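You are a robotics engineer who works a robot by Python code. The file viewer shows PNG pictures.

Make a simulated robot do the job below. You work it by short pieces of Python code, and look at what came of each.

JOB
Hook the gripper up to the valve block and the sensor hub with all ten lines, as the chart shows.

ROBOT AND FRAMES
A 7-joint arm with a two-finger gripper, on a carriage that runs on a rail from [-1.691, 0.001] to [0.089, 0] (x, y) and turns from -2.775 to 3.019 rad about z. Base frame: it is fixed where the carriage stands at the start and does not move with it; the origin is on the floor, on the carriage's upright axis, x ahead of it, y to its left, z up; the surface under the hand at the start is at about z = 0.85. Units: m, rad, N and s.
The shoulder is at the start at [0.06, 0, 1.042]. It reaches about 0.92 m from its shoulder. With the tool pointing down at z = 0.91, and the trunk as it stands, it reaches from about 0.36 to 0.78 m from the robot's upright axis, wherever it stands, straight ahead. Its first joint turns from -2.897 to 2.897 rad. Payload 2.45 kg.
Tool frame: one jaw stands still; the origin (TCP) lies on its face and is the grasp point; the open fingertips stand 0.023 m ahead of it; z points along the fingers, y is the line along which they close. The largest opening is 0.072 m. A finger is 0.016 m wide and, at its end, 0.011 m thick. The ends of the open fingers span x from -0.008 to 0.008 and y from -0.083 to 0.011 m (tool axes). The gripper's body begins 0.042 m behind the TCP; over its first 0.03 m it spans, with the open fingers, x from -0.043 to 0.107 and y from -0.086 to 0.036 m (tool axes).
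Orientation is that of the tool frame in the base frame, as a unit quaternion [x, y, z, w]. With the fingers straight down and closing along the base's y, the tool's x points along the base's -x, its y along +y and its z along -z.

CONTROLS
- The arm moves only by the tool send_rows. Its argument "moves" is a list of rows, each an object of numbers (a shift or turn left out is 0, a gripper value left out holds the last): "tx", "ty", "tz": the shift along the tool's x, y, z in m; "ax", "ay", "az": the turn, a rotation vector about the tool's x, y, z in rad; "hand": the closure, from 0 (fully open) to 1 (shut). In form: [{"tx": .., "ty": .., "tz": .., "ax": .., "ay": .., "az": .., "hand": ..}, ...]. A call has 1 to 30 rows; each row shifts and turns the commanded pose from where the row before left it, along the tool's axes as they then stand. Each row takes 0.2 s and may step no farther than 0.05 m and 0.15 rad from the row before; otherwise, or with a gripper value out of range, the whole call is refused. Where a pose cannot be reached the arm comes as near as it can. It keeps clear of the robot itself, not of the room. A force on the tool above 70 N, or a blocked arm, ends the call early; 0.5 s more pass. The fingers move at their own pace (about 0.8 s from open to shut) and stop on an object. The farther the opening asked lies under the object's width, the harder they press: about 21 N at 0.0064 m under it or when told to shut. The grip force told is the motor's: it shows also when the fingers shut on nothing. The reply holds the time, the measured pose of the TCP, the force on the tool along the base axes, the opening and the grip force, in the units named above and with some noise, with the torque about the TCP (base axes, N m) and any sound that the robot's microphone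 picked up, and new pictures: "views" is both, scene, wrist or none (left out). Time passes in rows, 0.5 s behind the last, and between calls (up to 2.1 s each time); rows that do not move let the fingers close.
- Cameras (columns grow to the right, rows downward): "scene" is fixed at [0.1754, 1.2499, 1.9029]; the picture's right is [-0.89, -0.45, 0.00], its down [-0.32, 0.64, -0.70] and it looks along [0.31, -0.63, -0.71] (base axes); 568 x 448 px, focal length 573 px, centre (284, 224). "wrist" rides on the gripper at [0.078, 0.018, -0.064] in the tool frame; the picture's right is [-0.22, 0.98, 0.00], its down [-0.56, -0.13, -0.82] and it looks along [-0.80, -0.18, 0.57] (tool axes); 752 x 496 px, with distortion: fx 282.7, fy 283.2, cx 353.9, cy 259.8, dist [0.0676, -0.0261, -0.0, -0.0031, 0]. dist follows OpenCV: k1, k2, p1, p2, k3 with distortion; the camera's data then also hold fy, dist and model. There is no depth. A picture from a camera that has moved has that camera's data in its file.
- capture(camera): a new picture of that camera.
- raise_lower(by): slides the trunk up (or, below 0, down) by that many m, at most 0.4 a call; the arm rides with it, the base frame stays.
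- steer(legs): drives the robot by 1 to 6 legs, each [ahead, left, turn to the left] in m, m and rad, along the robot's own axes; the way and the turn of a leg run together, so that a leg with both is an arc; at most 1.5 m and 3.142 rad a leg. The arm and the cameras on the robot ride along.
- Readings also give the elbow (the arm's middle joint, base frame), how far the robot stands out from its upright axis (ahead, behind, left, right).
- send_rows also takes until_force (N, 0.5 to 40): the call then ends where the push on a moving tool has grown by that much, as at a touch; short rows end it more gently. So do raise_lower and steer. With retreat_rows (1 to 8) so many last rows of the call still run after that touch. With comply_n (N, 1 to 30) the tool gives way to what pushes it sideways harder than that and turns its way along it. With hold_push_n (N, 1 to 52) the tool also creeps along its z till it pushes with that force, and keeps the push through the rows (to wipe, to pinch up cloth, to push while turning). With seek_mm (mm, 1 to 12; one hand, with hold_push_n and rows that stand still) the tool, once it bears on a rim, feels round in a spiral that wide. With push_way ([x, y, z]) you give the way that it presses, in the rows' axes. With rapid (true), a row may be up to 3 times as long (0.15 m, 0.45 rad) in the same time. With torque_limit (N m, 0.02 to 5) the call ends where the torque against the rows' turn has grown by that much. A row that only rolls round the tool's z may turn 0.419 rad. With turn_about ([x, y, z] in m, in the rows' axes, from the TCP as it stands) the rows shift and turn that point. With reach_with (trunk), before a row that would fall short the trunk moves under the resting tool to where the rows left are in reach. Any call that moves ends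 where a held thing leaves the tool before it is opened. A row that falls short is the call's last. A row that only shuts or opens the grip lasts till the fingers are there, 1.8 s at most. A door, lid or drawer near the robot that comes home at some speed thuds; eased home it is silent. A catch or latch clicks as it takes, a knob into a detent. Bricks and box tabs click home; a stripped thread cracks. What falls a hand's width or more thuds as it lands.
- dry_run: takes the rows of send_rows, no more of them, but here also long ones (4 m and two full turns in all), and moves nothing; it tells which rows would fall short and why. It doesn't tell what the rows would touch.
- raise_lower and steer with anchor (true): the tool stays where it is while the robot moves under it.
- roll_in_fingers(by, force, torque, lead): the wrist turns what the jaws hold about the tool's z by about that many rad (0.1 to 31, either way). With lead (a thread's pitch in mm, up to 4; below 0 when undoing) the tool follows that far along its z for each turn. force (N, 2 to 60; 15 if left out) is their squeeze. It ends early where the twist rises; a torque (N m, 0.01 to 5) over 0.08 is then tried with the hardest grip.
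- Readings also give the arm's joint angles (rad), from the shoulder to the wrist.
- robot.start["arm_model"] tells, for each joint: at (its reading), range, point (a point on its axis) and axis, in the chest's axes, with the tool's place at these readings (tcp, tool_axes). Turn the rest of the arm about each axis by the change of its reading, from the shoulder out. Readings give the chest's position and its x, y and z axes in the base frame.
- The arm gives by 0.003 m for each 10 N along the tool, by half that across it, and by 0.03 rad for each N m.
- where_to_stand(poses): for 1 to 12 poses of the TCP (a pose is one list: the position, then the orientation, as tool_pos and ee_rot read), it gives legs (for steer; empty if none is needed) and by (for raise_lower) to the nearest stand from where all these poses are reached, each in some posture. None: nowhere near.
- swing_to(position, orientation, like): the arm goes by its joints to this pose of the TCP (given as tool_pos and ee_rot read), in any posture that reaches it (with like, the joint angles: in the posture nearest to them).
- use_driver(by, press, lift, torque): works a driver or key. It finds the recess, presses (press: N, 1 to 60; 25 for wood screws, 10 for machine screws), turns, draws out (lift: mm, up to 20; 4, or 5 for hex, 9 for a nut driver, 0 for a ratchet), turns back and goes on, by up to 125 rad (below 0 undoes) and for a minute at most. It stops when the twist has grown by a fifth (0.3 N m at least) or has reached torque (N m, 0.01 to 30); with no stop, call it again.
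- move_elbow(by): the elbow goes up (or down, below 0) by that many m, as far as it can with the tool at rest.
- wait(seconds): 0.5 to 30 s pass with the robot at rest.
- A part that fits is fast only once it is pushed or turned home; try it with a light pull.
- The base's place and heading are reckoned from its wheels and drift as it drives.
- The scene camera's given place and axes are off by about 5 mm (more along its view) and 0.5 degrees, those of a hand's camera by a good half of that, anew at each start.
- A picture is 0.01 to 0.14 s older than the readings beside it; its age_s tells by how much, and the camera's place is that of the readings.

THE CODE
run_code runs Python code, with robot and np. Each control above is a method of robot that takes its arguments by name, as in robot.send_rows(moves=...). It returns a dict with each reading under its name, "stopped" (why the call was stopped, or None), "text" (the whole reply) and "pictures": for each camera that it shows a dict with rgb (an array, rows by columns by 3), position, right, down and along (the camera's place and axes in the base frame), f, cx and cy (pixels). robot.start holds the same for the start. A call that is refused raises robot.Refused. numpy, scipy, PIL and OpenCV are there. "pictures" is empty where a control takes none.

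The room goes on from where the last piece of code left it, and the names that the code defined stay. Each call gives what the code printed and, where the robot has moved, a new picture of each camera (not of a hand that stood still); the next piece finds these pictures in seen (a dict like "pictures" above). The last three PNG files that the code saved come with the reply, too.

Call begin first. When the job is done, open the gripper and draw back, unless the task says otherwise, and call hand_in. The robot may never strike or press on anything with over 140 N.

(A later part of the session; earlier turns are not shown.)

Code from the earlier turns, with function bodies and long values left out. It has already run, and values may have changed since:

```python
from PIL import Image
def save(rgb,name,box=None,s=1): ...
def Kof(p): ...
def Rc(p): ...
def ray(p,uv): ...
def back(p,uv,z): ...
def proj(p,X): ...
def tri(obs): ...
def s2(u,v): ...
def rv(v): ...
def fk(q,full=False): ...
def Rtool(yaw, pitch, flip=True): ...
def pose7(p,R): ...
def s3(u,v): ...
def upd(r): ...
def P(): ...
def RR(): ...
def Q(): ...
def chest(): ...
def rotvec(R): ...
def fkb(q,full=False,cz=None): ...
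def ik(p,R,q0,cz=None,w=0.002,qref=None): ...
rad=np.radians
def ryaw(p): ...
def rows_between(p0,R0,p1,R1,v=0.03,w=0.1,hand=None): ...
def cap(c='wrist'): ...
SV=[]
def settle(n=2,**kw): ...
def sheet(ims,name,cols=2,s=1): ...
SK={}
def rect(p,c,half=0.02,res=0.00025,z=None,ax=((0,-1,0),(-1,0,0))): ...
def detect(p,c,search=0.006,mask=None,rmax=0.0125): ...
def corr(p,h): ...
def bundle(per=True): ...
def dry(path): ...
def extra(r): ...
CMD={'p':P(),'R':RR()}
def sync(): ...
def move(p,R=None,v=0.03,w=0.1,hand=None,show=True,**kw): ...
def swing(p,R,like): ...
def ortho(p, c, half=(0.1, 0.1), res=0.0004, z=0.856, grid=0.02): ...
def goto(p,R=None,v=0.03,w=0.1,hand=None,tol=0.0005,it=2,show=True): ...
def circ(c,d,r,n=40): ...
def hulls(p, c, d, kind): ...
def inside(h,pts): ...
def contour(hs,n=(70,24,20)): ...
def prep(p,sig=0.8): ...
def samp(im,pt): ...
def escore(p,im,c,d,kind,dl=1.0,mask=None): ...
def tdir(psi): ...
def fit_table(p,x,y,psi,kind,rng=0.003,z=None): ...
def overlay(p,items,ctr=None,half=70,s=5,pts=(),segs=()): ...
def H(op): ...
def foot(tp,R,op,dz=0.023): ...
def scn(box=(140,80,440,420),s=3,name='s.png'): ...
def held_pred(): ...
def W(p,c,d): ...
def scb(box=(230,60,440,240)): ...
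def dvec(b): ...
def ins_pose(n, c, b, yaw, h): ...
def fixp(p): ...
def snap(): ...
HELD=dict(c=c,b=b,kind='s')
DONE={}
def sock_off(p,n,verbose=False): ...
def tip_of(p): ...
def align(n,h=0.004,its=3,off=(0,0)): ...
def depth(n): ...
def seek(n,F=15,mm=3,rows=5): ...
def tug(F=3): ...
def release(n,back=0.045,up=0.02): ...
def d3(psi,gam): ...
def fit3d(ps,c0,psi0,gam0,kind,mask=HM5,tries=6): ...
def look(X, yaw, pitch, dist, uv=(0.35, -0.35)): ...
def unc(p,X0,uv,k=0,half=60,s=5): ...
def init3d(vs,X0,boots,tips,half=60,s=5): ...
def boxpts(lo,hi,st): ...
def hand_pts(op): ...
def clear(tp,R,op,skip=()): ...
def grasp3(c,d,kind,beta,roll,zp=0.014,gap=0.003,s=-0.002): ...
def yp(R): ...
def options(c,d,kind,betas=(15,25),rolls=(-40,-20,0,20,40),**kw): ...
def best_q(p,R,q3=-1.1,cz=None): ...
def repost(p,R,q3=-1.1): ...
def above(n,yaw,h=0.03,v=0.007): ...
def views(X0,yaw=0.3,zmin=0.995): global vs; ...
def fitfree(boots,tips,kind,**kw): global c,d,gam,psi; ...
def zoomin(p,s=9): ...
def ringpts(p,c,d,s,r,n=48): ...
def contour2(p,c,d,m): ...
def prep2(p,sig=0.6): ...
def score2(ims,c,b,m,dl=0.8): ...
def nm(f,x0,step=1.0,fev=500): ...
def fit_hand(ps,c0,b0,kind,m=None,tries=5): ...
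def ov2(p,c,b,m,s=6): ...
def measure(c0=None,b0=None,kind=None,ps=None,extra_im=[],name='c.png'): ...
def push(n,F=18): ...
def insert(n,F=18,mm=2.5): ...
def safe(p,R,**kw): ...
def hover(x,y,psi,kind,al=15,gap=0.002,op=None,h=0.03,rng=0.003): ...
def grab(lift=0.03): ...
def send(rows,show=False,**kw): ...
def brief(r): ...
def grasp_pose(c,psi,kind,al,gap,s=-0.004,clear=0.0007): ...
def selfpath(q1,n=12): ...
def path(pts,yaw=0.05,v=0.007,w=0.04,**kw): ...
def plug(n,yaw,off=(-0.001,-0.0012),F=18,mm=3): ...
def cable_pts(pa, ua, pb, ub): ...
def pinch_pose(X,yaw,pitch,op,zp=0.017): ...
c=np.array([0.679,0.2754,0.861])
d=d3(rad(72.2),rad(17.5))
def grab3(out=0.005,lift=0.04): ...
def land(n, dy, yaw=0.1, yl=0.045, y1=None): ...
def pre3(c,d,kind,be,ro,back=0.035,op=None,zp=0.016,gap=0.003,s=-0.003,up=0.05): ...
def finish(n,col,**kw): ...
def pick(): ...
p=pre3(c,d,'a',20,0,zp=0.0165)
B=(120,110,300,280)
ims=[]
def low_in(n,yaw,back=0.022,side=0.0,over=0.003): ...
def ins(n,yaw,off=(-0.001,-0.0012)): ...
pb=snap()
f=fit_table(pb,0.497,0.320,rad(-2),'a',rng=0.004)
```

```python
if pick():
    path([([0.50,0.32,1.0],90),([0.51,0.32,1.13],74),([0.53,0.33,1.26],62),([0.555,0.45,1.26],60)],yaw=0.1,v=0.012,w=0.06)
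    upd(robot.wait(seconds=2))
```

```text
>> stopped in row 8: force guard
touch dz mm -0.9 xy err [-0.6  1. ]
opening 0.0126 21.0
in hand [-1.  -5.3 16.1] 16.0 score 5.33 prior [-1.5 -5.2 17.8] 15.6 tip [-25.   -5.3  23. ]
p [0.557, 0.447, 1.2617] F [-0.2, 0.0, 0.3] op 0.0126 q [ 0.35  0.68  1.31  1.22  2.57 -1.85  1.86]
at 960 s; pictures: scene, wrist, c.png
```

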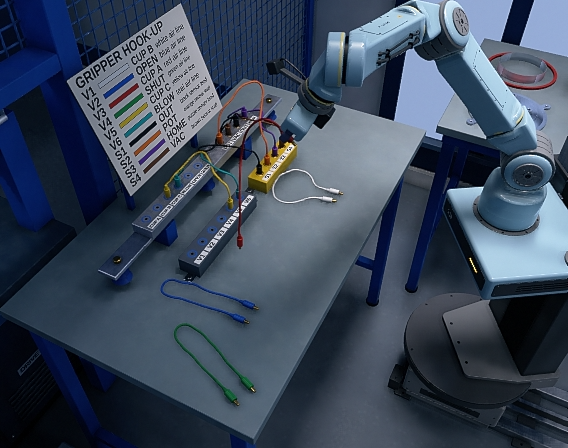

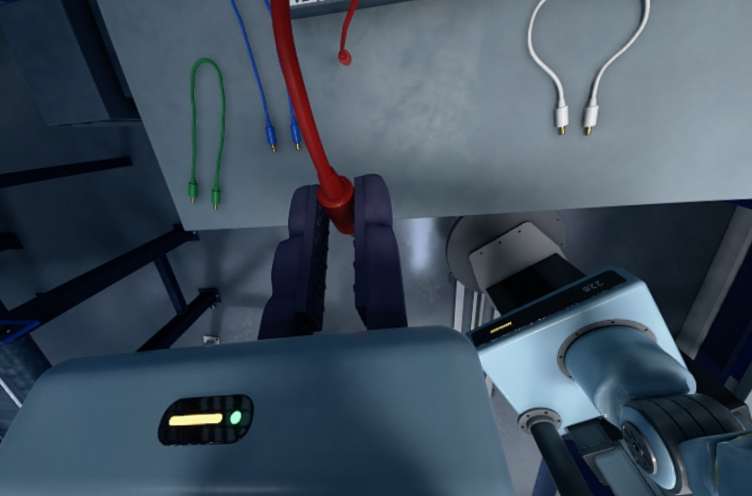

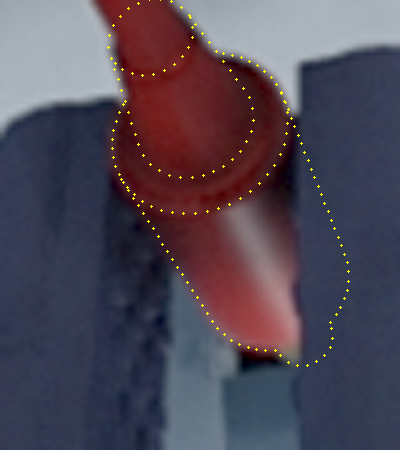

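```python
p=snap();s=cap('scene');X,e=tri([(p,(345,57)),(s,(240,241))]);print(X,e,X-P())
B=(120,140,300,320);ims=[]
if land('V3',X[1]-P()[1],yaw=0.1,yl=0.045):
    ims.append(scb(B));p0=snap();move(CMD['p']+[0,0,-0.02],v=0.007,show=False);measure(ps=[p0])
    above('V3',0.15);ims.append(scb(B));sheet(ims,'b.png',cols=2,s=2.4)
```

```text
[0.6687 0.4877 0.9238] [array([-1.4, -3.5]), array([1.6, 0.3])] [ 0.1128  0.0393 -0.3366]
p [0.7455, 0.4494, 1.033] F [-0.5, -0.3, -0.3] op 0.0126 q [ 0.38  1.1   1.    1.48  1.15 -1.45  2.38] 
in hand [-1.  -5.2 16.3] 16.6 score 6.3 prior [-1.  -5.3 16.1] 16.0 tip [-24.9  -5.2  23.5]
every row is in reach [(3.9, 'fix', 'valve'), (3.9, 'mov', 'valve'), (20.5, 'slab', 'valve'), (33.8, 'box', 'table')]
p [0.7501, 0.4422, 0.9495] F [-0.1, 0.7, 1.2] op 0.0126 q [ 0.39  1.23  0.95  1.51  0.98 -1.42  2.48] 
   err mm [ 0.8 -2.  -0.3] rot [ 0.004 -0.009  0.004]
at 977 s; pictures: scene, wrist, c.png, b.png
```

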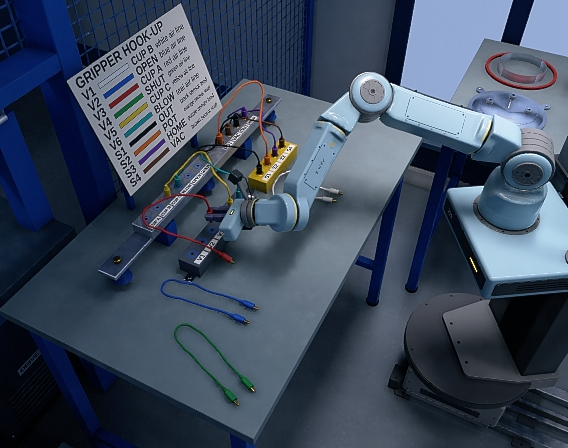

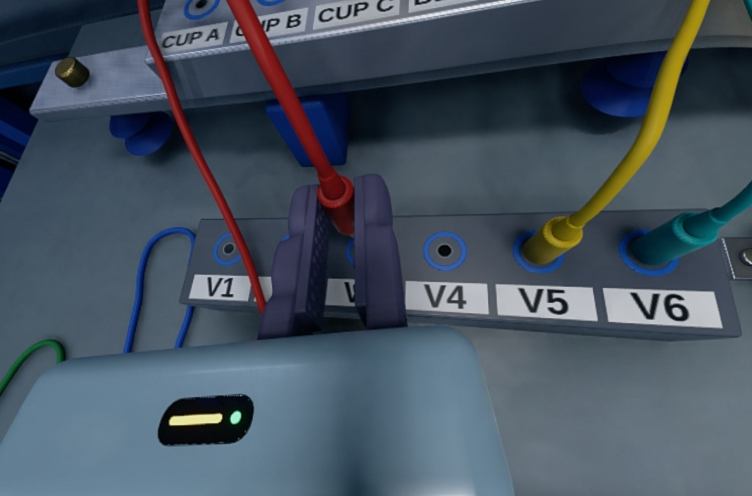

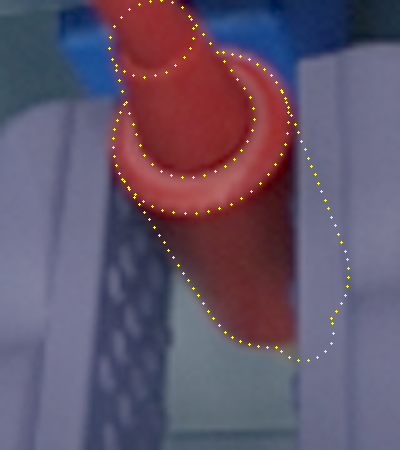

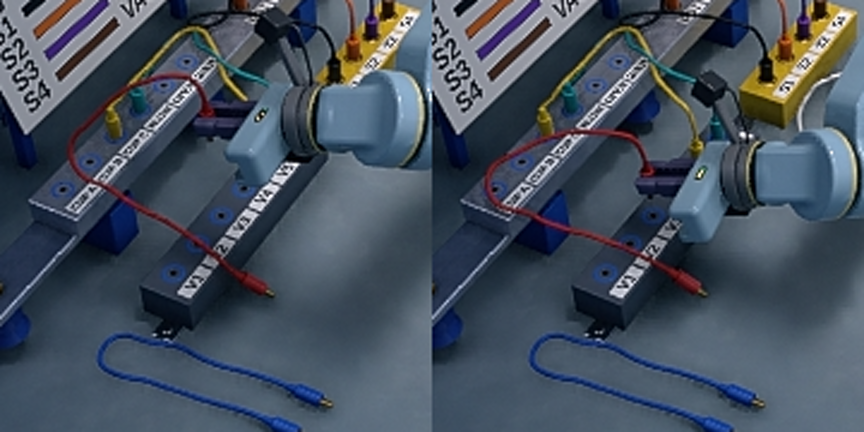

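```python
ok=plug('V3',0.12)
if ok:
    Image.open('a.png').resize((330,270)).save('b.png')
    finish('V3','red',up=0.035)
    move(CMD['p']+[-0.03,0,0.05],show=False)
    views([0.69,0.49,0.866],yaw=0.4,zmin=1.0)
```

```text
align V3 e mm [ 0.1 -0.3 -1.3] tilt [-0.2 -0.7 -0. ] rings 1 [ 0.5 -0.9  0. ]
   >> stopped in row 8: force guard
   tip rel mm [-1.8 -1.6 -1.9] F [0.5, 0.3, -2.4] op 0.0126
   >> heard: snap
   tip rel mm [-2.5 -0.8 -8.2] F [-3.3, -2.3, 14.1] op 0.0126
SNAP depth 8.2
   eased [-3.0, -3.4, -2.0]
   >> stopped in row 3: force guard
   tug: rose mm 0.1 F [-0.3, 0.1, -1.7] held
p [0.7068, 0.4356, 0.9608] F [0.2, 0.4, -0.8] op 0.0199 q [ 0.39  1.17  0.95  1.66  1.09 -1.57  2.61] 
   err mm [-0.7 -0.3  1.2] rot [-0.     0.003 -0.   ]
[ 0.648  1.045  1.255  1.785  1.58  -1.185  1.843]
at 997 s; pictures: scene, wrist, b.png, a.png
```

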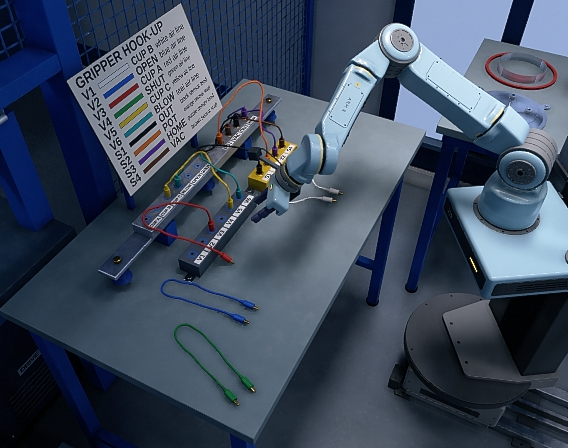

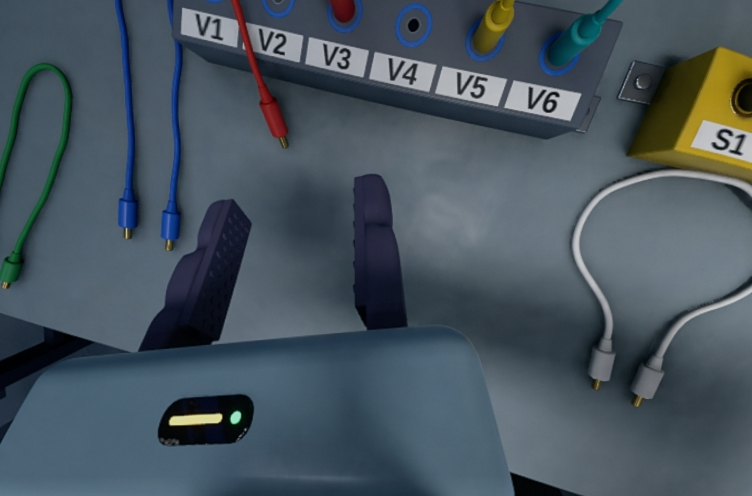

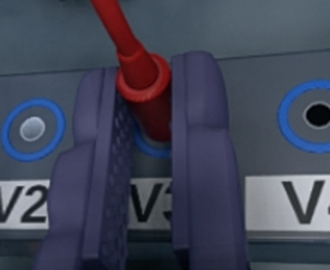

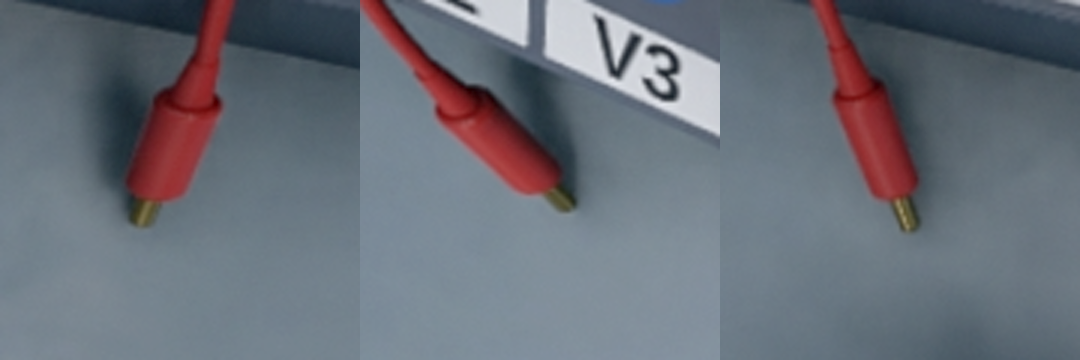

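```python
fitfree([(206,62),(426,71),(838,46)],[(141,220),(569,205),(911,228)],'a',betas=(17,),rolls=(0,),zp=0.017)
p=pre3(c,d,'a',17,0,zp=0.0175,s=-0.004)
B=(100,120,280,290);ims=[]
if p is not None and grab3():
    bd=np.degrees(HELD['b'])
    for a in [([0.70,0.53,1.0],45,0.5),([0.76,0.61,1.02],bd,0.72),([0.82,0.585,1.03],bd,0.68)]:
        if not path([a],v=0.012,w=0.08,until_force=5): break
        ims.append(scb(B))
    else:
        p0=snap();above('CUPA',0.6,h=0.035);measure(ps=[p0]);ims.append(scb(B))
    sheet(ims,'b.png',cols=4,s=2)
```

```text
init [0.7136 0.5018 0.8854] [0.6807 0.4913 0.8532] len 0.0473 [array([-0.1, -1.1]), array([1.1, 1.3]), array([-0.5, -0.2])] [array([-0.1, -0.3]), array([0.6, 0.8]), array([-0.4, -0.4])]
  fit3d [0.6981 0.4967 0.8699] [17.4 42.9] 7.95
  fit3d [0.6982 0.4968 0.87  ] [17.4 43.1] 7.94
  fit3d [0.6982 0.4968 0.87  ] [17.6 42.8] 7.94
17 0 yaw/pitch/roll [17. 64.  0.] wrist 0.646 ik 0.0 [ 0.4  1.4  1.2  1.2  1.8 -1.3  1.6] [(11.8, 'fix', 'valve'), (11.9, 'fix', 'table'), (11.9, 'mov', 'table')]
[17. 64.  0.] [(10.6, 'fix', 'valve'), (13.7, 'fix', 'table'), (13.7, 'mov', 'table'), (20.2, 'mov', 'valve')]
p [0.682, 0.4834, 0.9203] F [-0.5, 0.0, -0.7] op 0.0206 q [ 0.36  1.26  1.17  1.27  1.93 -1.31  1.59] 
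   err mm [0.2 1.7 0.4] rot [ 0.003 -0.008  0.   ]
reach err (tool axes) mm [ 0.3 -0.7 -1. ]
opening 0.0127 20.8
in hand [-3.2 -5.6 18.6] 18.5 score 4.9 prior [-2.3 -5.4 16.2] 17.0 tip [-26.9  -5.6  26.6]
p [0.701, 0.5308, 0.9996] F [0.2, 0.3, -0.5] op 0.0127 q [ 0.35  1.21  1.23  1.28  1.6  -1.13  1.52] 
p [0.761, 0.6116, 1.0185] F [1.6, -0.5, 0.1] op 0.0127 q [ 0.25  1.37  1.25  1.    0.89 -0.65  1.5 ] 
p [0.8196, 0.5857, 1.0296] F [0.2, 0.0, -0.3] op 0.0127 q [ 0.21  1.38  1.18  0.74  1.12 -0.49  1.21] 
every row is in reach [(6.7, 'fix', 'bar'), (6.7, 'mov', 'bar'), (14.3, 'slab', 'bar'), (19.1, 'box', 'bar')]
p [0.8733, 0.5254, 1.0162] F [0.3, -0.7, 0.2] op 0.0127 q [ 0.27  1.4   1.15  0.67  1.16 -0.44  1.14] 
   err mm [ 0.5 -0.3 -2.1] rot [ 0.001 -0.006 -0.001]
in hand [-2.4 -5.4 17.8] 17.7 score 6.16 prior [-3.2 -5.6 18.6] 18.5 tip [-26.2  -5.4  25.4]
at 1022 s; pictures: scene, wrist, a.png, c.png, b.png
```

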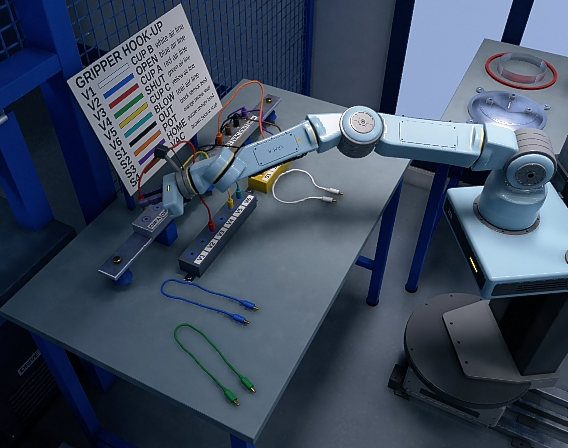

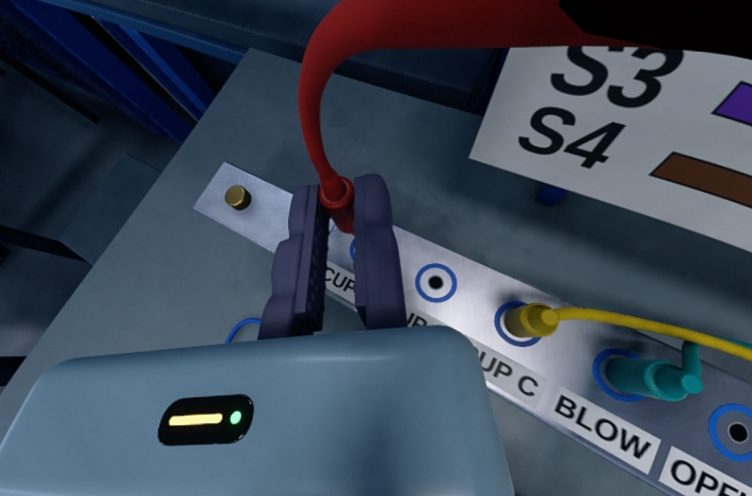

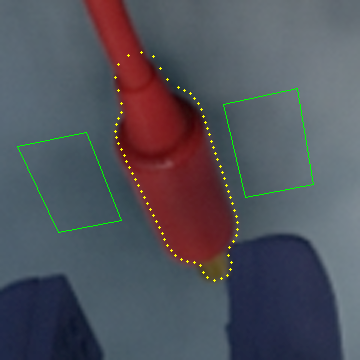

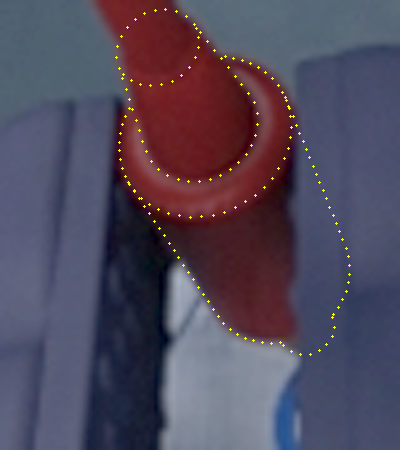

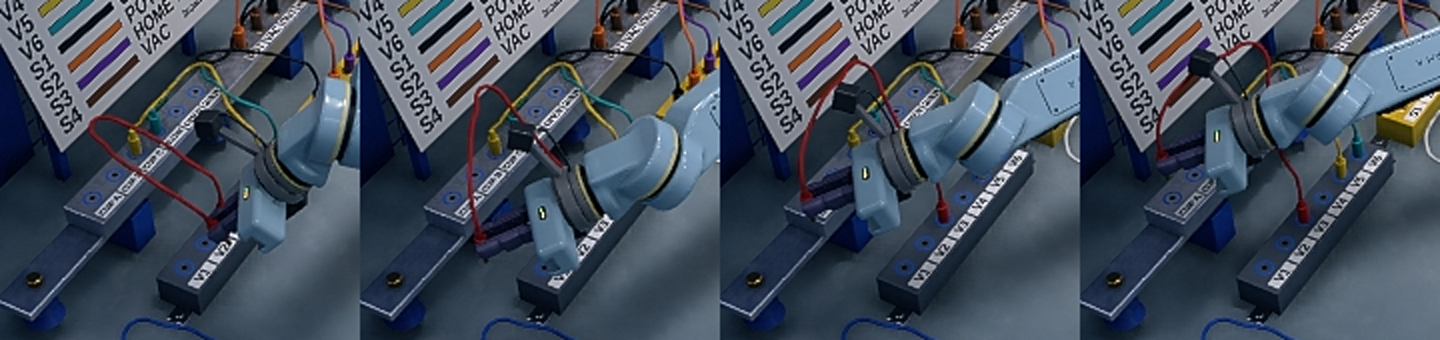

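```python
ims=[]
for a in [([0.79,0.61,1.03],bd,0.7),([0.68,0.71,0.99],bd,0.85),([0.64,0.73,0.97],bd,0.9)]:
    if not path([a],v=0.012,w=0.08,until_force=3): break
    ims.append(scb((110,130,290,320)))
sheet(ims,'b.png',cols=3,s=2)
```

```text
p [0.79, 0.6103, 1.0312] F [-0.5, 0.2, 0.0] op 0.0127 q [ 0.19  1.37  1.2   0.81  1.03 -0.56  1.33] 
p [0.6806, 0.7106, 0.9909] F [0.2, 0.6, 0.3] op 0.0127 q [ 0.03  1.44  1.23  0.85  0.88 -0.6   1.46] 
p [0.6392, 0.73, 0.9707] F [0.4, -0.8, 0.1] op 0.0127 q [ 0.02  1.46  1.25  0.93  0.78 -0.64  1.56]
at 1036 s; pictures: scene, wrist, b.png
```

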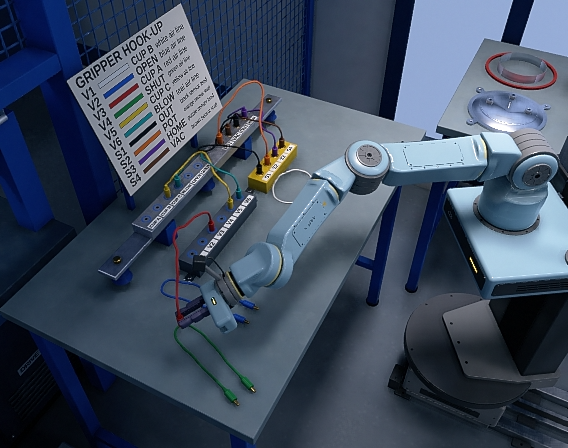

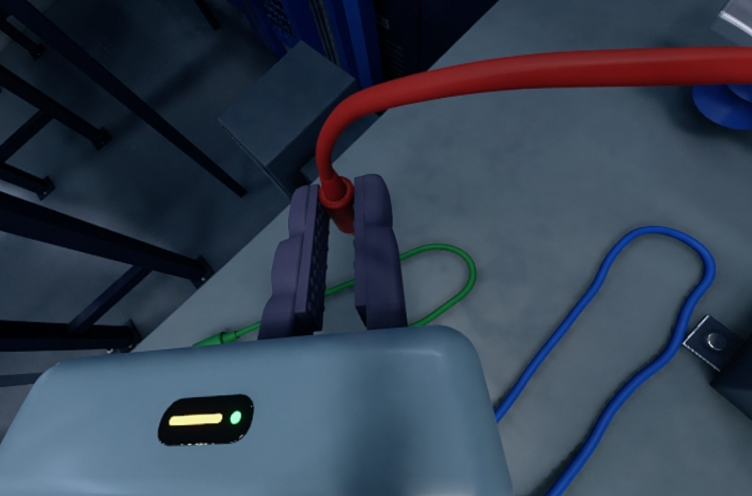

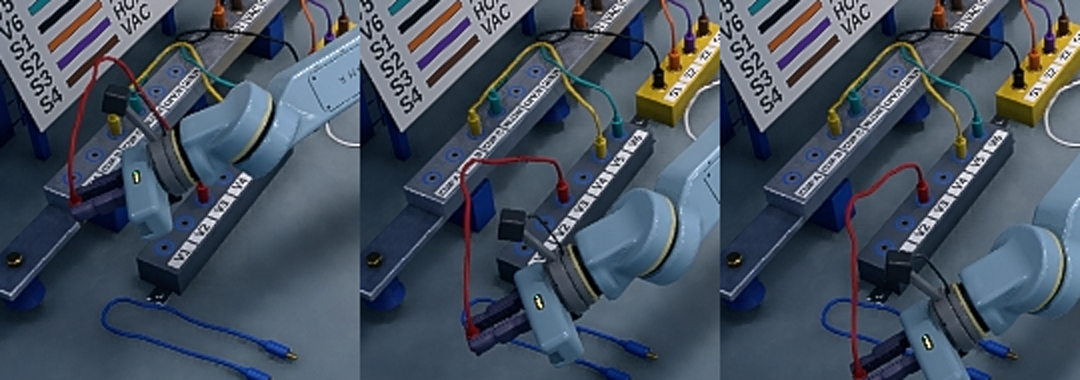

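```python
import inspect
print(P(), HELD, bd, DONE)
```

```text
[0.6392 0.73   0.9707] {'c': array([-0.0024, -0.0054,  0.0178]), 'b': np.float64(0.3090710868872438), 'kind': 'a'} 18.497192204601056 {'S3': 'purple', 'HOME': 'purple', 'S4': 'brown', 'VAC': 'brown', 'S1': 'black', 'OUT': 'black', 'V5': 'yellow', 'CUPC': 'yellow', 'S2': 'orange', 'POT': 'orange', 'V6': 'teal', 'BLOW': 'teal', 'V3': 'red'}
at 1036 s; pictures: none, as the robot has not moved
```

```python
ok=path([([0.70,0.69,1.0],bd,0.85),([0.79,0.61,1.03],bd,0.7)])
if ok: print(above('CUPA',0.6,h=0.035))
measure()
```

```text
p [0.7912, 0.6102, 1.0308] F [-0.2, -0.1, -0.3] op 0.0127 q [ 0.19  1.36  1.18  0.81  1.05 -0.54  1.32] 
every row is in reach [(5.8, 'fix', 'bar'), (5.8, 'mov', 'bar'), (12.4, 'slab', 'bar'), (17.9, 'box', 'bar')]
p [0.8736, 0.5263, 1.0162] F [0.0, -0.5, 0.3] op 0.0127 q [ 0.27  1.4   1.12  0.68  1.11 -0.41  1.2 ] 
   err mm [ 0.6  0.2 -0.9] rot [ 0.004 -0.001  0.005]
True
in hand [-2.5 -5.3 17.7] 16.9 score 6.22 prior [-2.4 -5.4 17.8] 17.7 tip [-26.4  -5.3  25. ]
at 1049 s; pictures: scene, wrist, c.png
```

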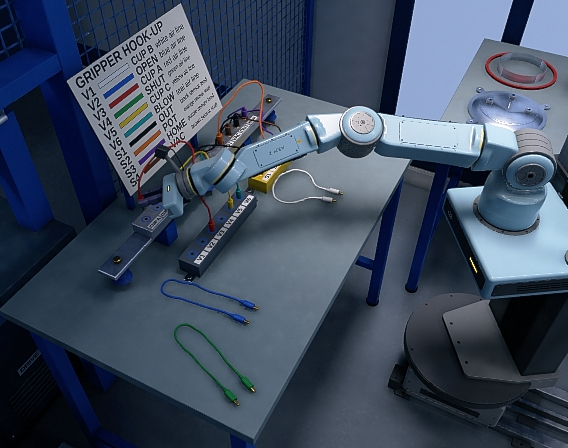

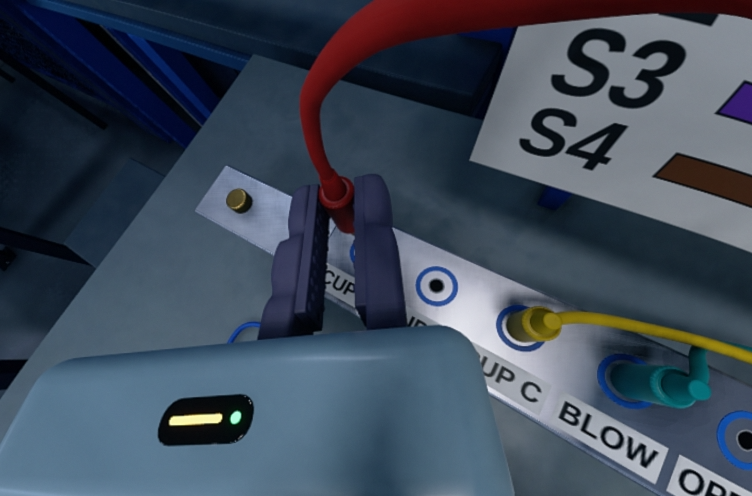

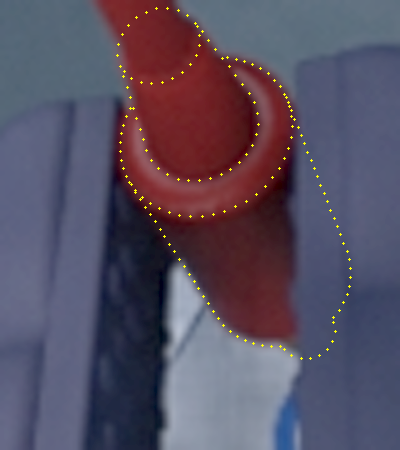

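```python
ok=plug('CUPA',0.6);print(ok)
```

```text
align CUPA e mm [ 0.9 -2.8 -0.4] tilt [-0.1 -0.6 -0. ] rings 1 [0. 0. 0.]
align CUPA e mm [ 0.7  0.4 -1.2] tilt [0.1 0.2 0. ] rings 1 [ 0.9 -0.2  0. ]
   >> stopped in row 5: force guard
   tip rel mm [ 0.2 -2.7  2.8] F [0.2, 0.5, 0.5] op 0.0127
   >> stopped in row 6: force guard
   tip rel mm [ 0.8 -0.   3.9] F [0.3, 1.0, 2.4] op 0.0127
no snap heard depth -3.9
False
at 1054 s; pictures: scene, wrist, a.png
```

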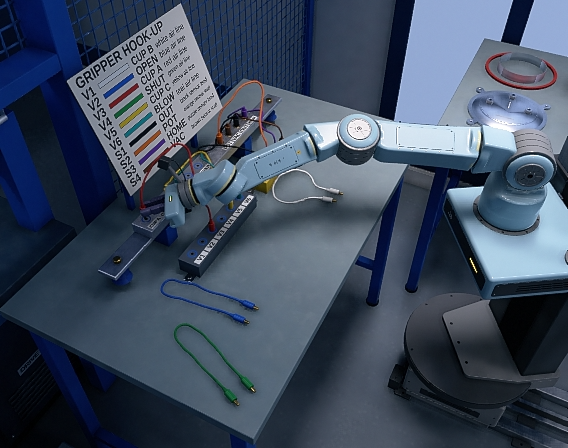

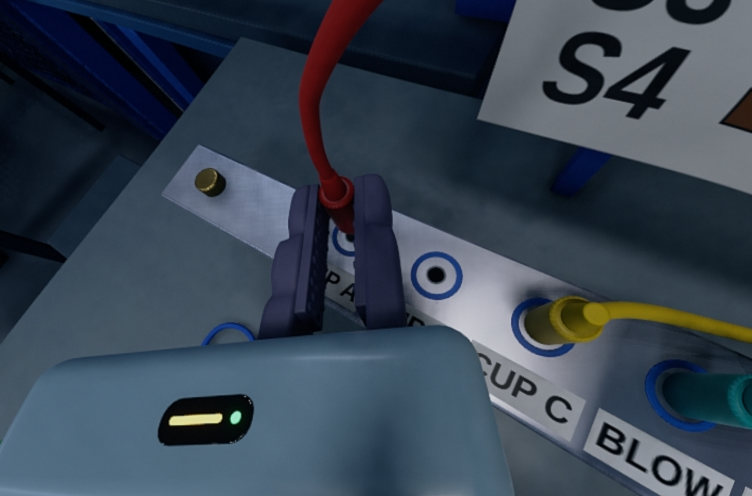

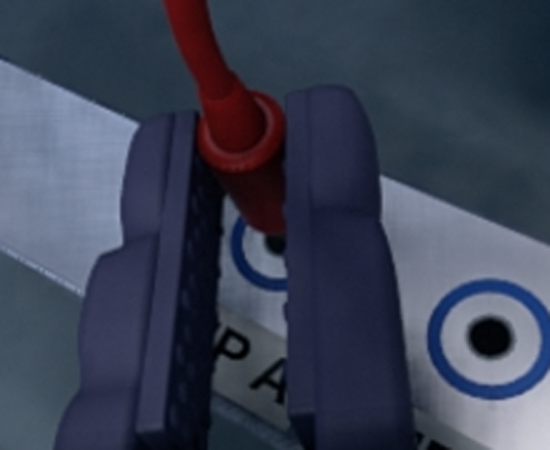

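```python
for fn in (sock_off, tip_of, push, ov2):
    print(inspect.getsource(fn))
r=move(CMD['p']+[0,0,0.006],v=0.002)
robot.wait(seconds=0.6)
measure(name='c.png')
p=snap();print(sock_off(p,'CUPA'),tip_of(p),SK['CUPA'])
save(p['rgb'],'b.png',(290,160,480,310),5)
```

```text
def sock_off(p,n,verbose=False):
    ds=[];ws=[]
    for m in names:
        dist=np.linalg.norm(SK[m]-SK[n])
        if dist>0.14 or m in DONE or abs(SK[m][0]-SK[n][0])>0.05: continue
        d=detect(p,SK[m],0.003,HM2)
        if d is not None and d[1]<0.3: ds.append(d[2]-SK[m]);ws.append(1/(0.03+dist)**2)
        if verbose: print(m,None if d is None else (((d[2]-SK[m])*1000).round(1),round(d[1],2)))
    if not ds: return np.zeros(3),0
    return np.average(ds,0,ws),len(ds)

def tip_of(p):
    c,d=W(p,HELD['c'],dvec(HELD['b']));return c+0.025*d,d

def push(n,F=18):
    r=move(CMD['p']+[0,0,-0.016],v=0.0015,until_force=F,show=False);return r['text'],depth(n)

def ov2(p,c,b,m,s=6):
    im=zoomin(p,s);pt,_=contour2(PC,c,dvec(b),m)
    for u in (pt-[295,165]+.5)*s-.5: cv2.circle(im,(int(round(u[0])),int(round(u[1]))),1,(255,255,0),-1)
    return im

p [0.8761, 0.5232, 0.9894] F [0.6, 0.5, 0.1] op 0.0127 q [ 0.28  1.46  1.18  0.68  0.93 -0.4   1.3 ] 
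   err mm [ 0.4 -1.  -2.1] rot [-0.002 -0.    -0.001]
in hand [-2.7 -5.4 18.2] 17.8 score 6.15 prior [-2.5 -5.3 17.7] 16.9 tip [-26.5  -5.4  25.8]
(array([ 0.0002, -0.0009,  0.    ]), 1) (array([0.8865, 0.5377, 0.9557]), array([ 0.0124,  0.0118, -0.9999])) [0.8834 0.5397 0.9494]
at 1056 s; pictures: scene, wrist, c.png, b.png
```

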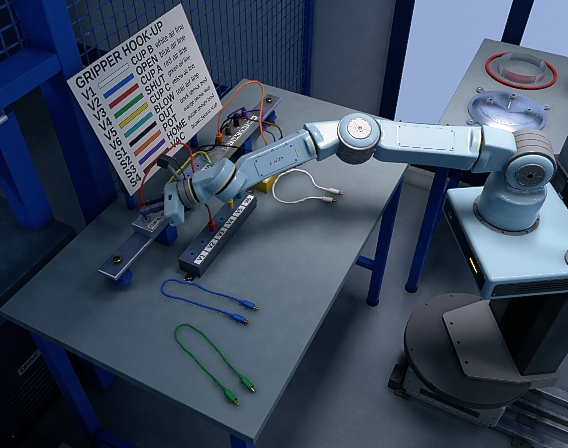

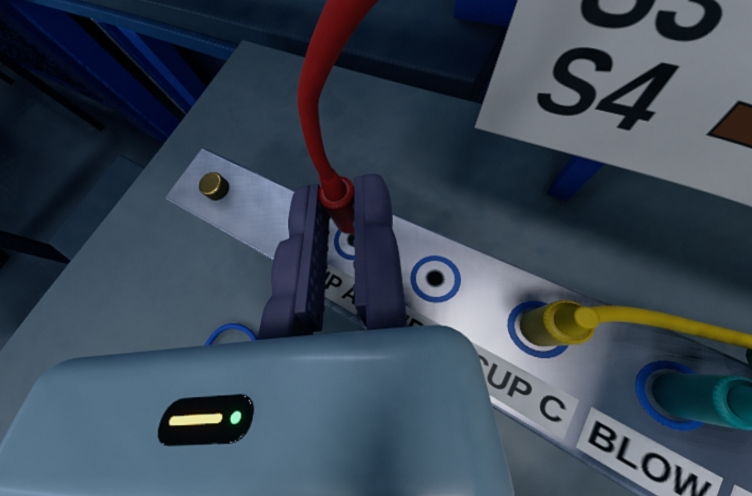

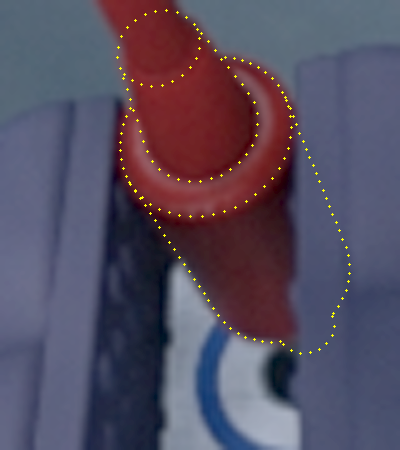

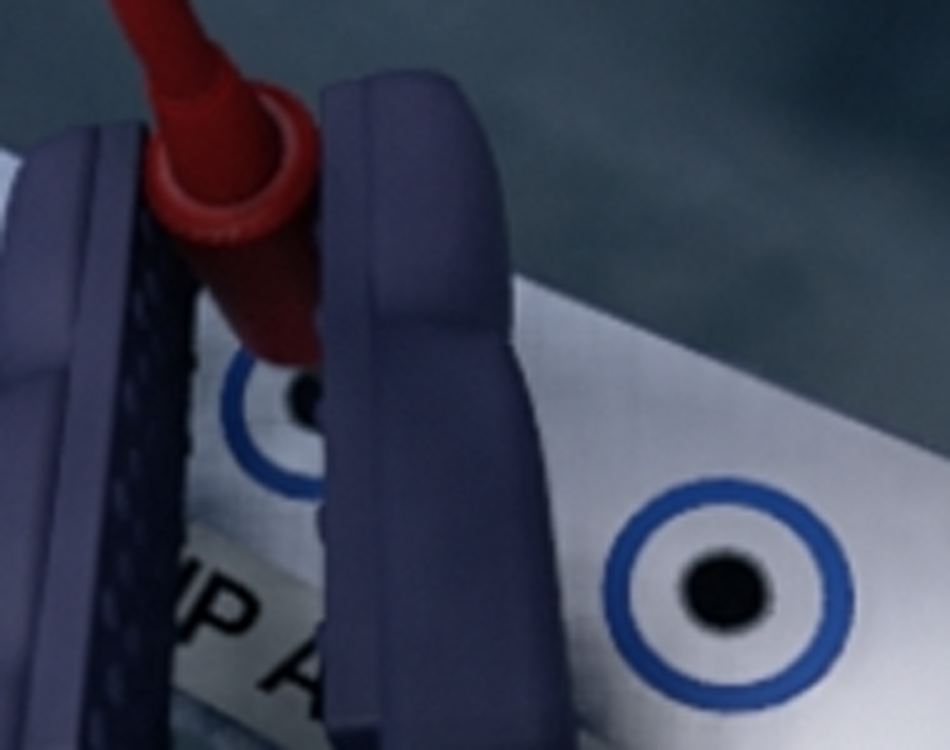

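```python
o=(rv([0,0,0.6])@[-0.001,-0.0012,0])[:2];print(o)
align('CUPA',h=0.007,its=3,off=o)
depth('CUPA')
for i in range(4):
    r=move(CMD['p']+[0,0,-0.002],v=0.001,until_force=3,show=False);depth('CUPA')
    if r['stopped']:break
save(SV[-1]['rgb'],'b.png',(290,160,480,310),5)
```

```text
[-0.0001 -0.0016]
align CUPA e mm [-3.  -0.4  0.7] tilt [-0.7  0.7  0. ] rings 1 [ 0.2 -0.9  0. ]
align CUPA e mm [ 0.6  0.5 -1.2] tilt [0.2 0.  0. ] rings 1 [ 1.5 -1.   0. ]
align CUPA e mm [-0.3 -0.3  1.2] tilt [ 0.2 -0.   0. ] rings 1 [-0.5 -0.1  0. ]
   tip rel mm [ 0.1 -1.3  5.8] F [0.4, 0.0, -0.9] op 0.0127
   tip rel mm [ 0.8 -1.   5.1] F [-0.7, 0.5, -0.1] op 0.0127
   tip rel mm [ 0.8 -2.3  4. ] F [0.5, -0.7, 0.3] op 0.0127
   tip rel mm [ 0.8 -2.5  1.9] F [0.1, 0.6, 0.3] op 0.0127
   tip rel mm [ 0.7 -0.9  0.6] F [0.5, 0.2, 1.2] op 0.0127
at 1061 s; pictures: scene, wrist, b.png
```

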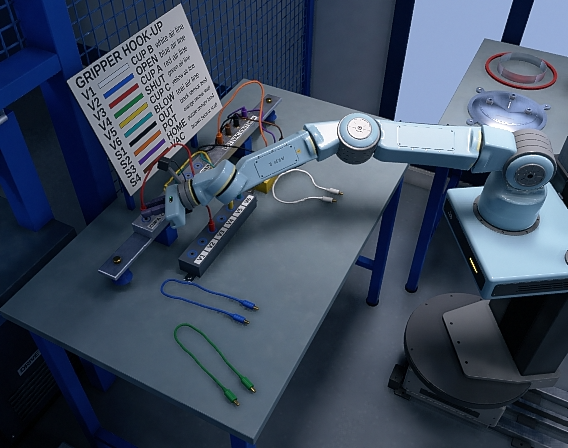

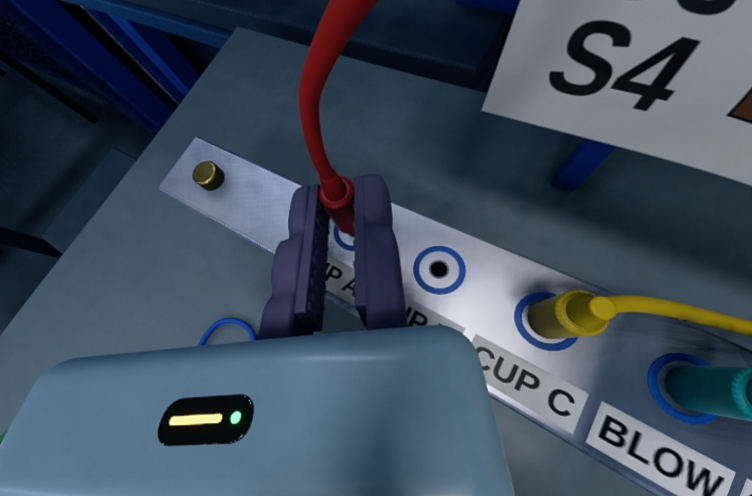

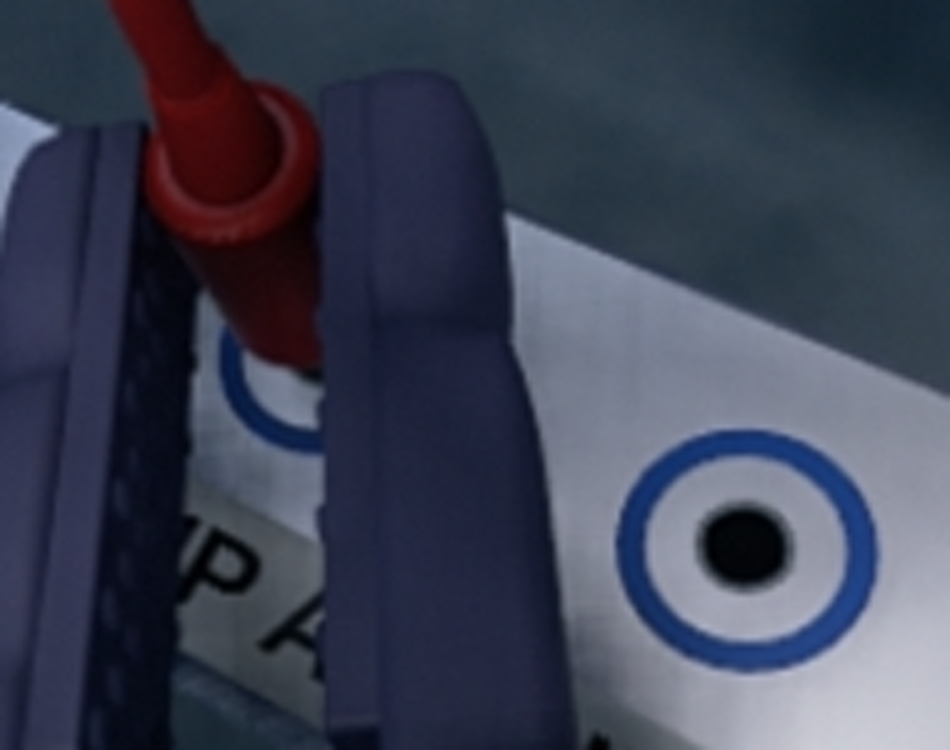

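```python
t,d=push('CUPA',9)
print('snap' in t,d)
if 'snap' not in t and d>0.002:
    t,d=push('CUPA',18);print('snap' in t,d)
print(t)
```

```text
>> stopped in row 9: force guard
   tip rel mm [ 2.5 -1.1 -4.3] F [-3.1, -0.8, 2.2] op 0.0127
False 0.004346869013526544
   >> heard: snap
   >> stopped in row 11: force guard
   tip rel mm [ 1.1 -1.3 -8.9] F [-2.7, -1.7, 4.2] op 0.0127
True 0.008918044303962813
t: 1066.0
tool_pos: [0.8727, 0.5239, 0.9731]
ee_rot: [0.768, 0.238, 0.567, -0.181]
wrist_force: [-2.7, -1.7, 4.2]
moment: [0.04, -0.04, 0.01]
opening: 0.0127
grip_force: 20.6
joint angles: [0.29, 1.477, 1.183, 0.7, 0.867, -0.407, 1.358]
elbow: [0.5144, 0.1864, 1.0665]
joints allow a turn about the tool's z of: [2.443, -6.283]
trunk travel left (down, up): [-0.527, 0.063]
robot x, y, heading: [0.0818, -0.0021, 0.585]
stands out: [0.97, 1.724, 1.199, 0.223]
chest position: [0.0852, -0.0008, 1.0432]
chest axes: [[0.8338, 0.5521, 0.0005], [-0.5521, 0.8338, 0.0], [-0.0004, -0.0003, 1.0]]
heard: snap
stopped in row 11: the force on the tool changed by as much as was asked; the commanded pose now lies on the row's line, as far along as the tool got
at 1066 s; pictures: scene, wrist
```

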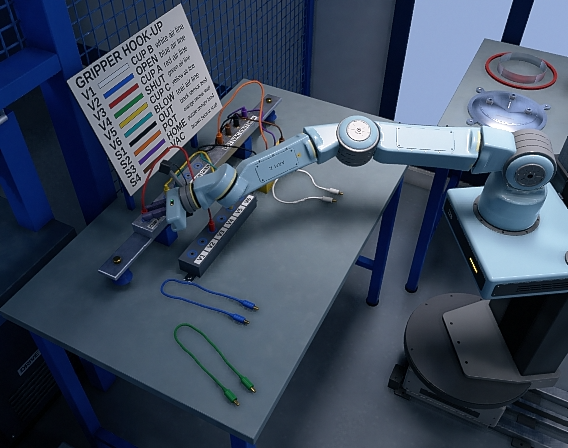

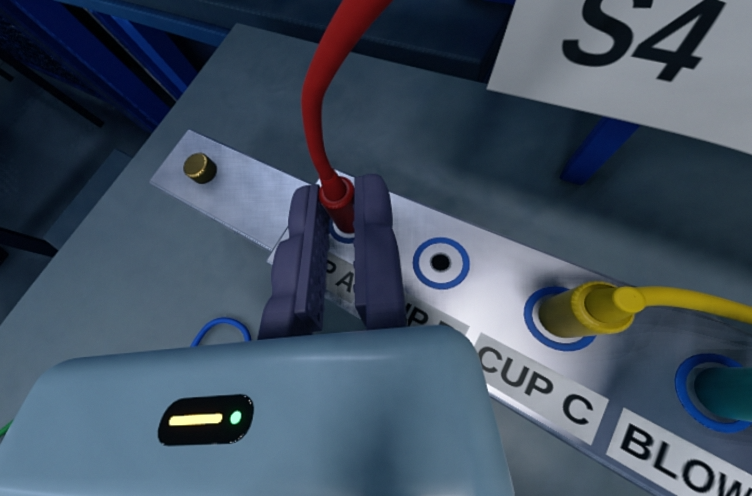

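```python
finish('CUPA','red',back=0.035,up=0.015)
scb((120,120,260,270))
```

```text
eased [0.7, 0.2, 3.9]
   tug: rose mm 0.2 F [-1.5, 0.2, -4.3] NOT HELD
p [0.849, 0.5018, 1.0007] F [0.7, -0.2, -0.3] op 0.0195 q [ 0.42  1.4   1.24  0.99  0.8  -0.57  1.52] 
   err mm [ 2.  -0.5 -1.6] rot [-0.005 -0.01  -0.007]
at 1071 s; pictures: scene, wrist
```

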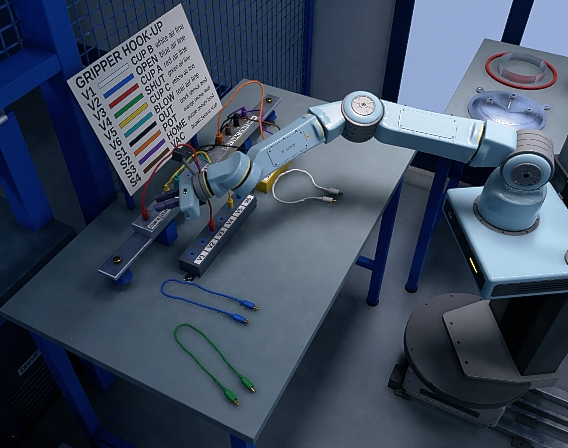

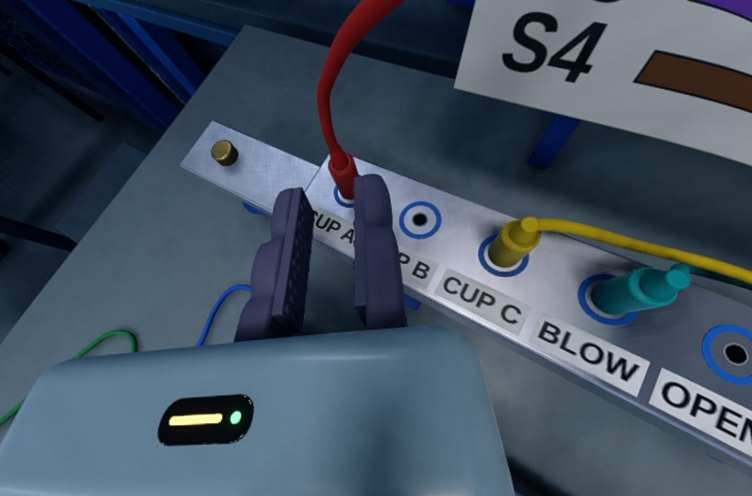

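```python
im1=scb((120,120,260,270))
r=safe([0.79,0.52,1.02],Rtool(0.6,rad(22)),v=0.006,until_force=4)
im2=scb((120,120,260,270))
sheet([im1,im2],'a.png',cols=2)
```

```text
p [0.7908, 0.5221, 1.0185] F [0.6, -0.6, -0.4] op 0.0195 q [ 0.42  1.3   1.23  1.18  0.97 -0.78  1.59] 
   err mm [ 0.8  2.1 -1.5] rot [-0.005 -0.007 -0.002]
at 1074 s; pictures: scene, wrist, a.png
```

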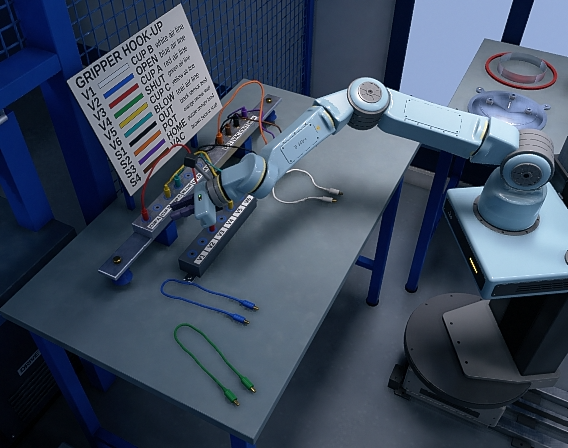

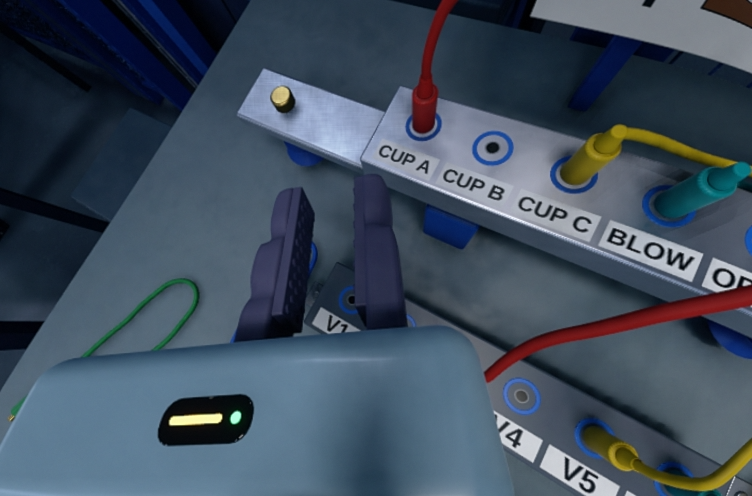

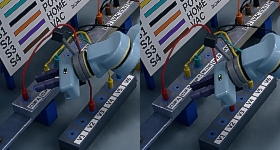

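```python
path([([0.72,0.56,1.03],30,0.6),([0.62,0.60,1.05],50,0.5)],until_force=4)
save(cap('scene')['rgb'],'a.png',(100,90,360,330),3.5)
```

```text
p [0.6225, 0.6023, 1.0494] F [0.5, -0.8, 0.1] op 0.0195 q [ 0.13  1.14  1.23  1.13  1.86 -1.35  1.53]
at 1083 s; pictures: scene, wrist, a.png
```

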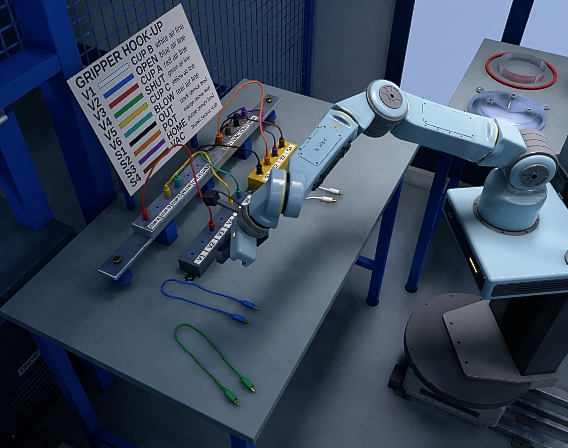

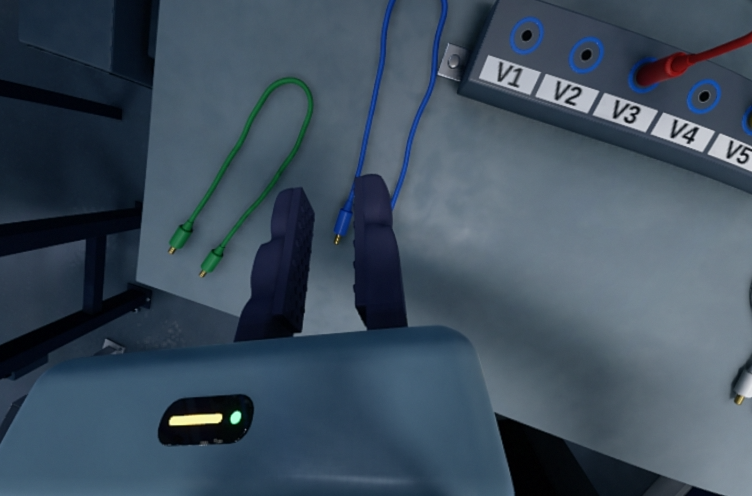

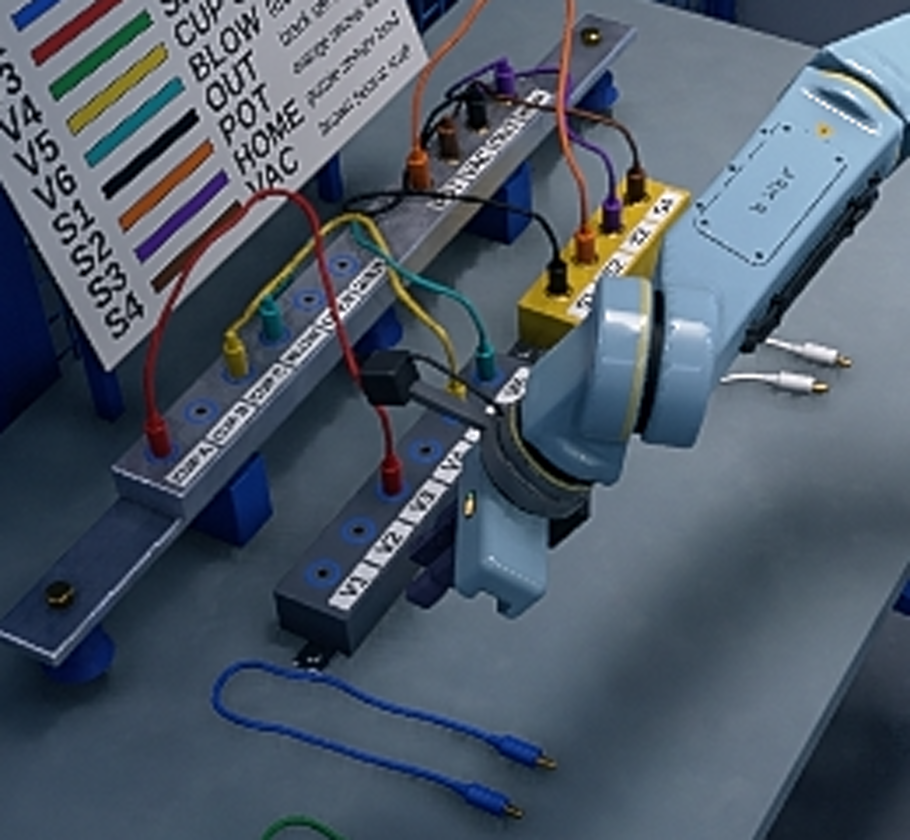

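```python
r=safe([0.60,0.58,1.10],Rtool(0.0,rad(0)),v=0.012,until_force=5)
pA=snap();pS=cap('scene')
```

```text
p [0.6013, 0.5836, 1.0993] F [-0.5, -0.2, 0.0] op 0.0195 q [-0.12  1.03  0.77  1.33  1.46 -1.92  2.67] 
   err mm [ 1.3  3.6 -0.7] rot [-0.008 -0.008 -0.011]
at 1086 s; pictures: scene, wrist
```

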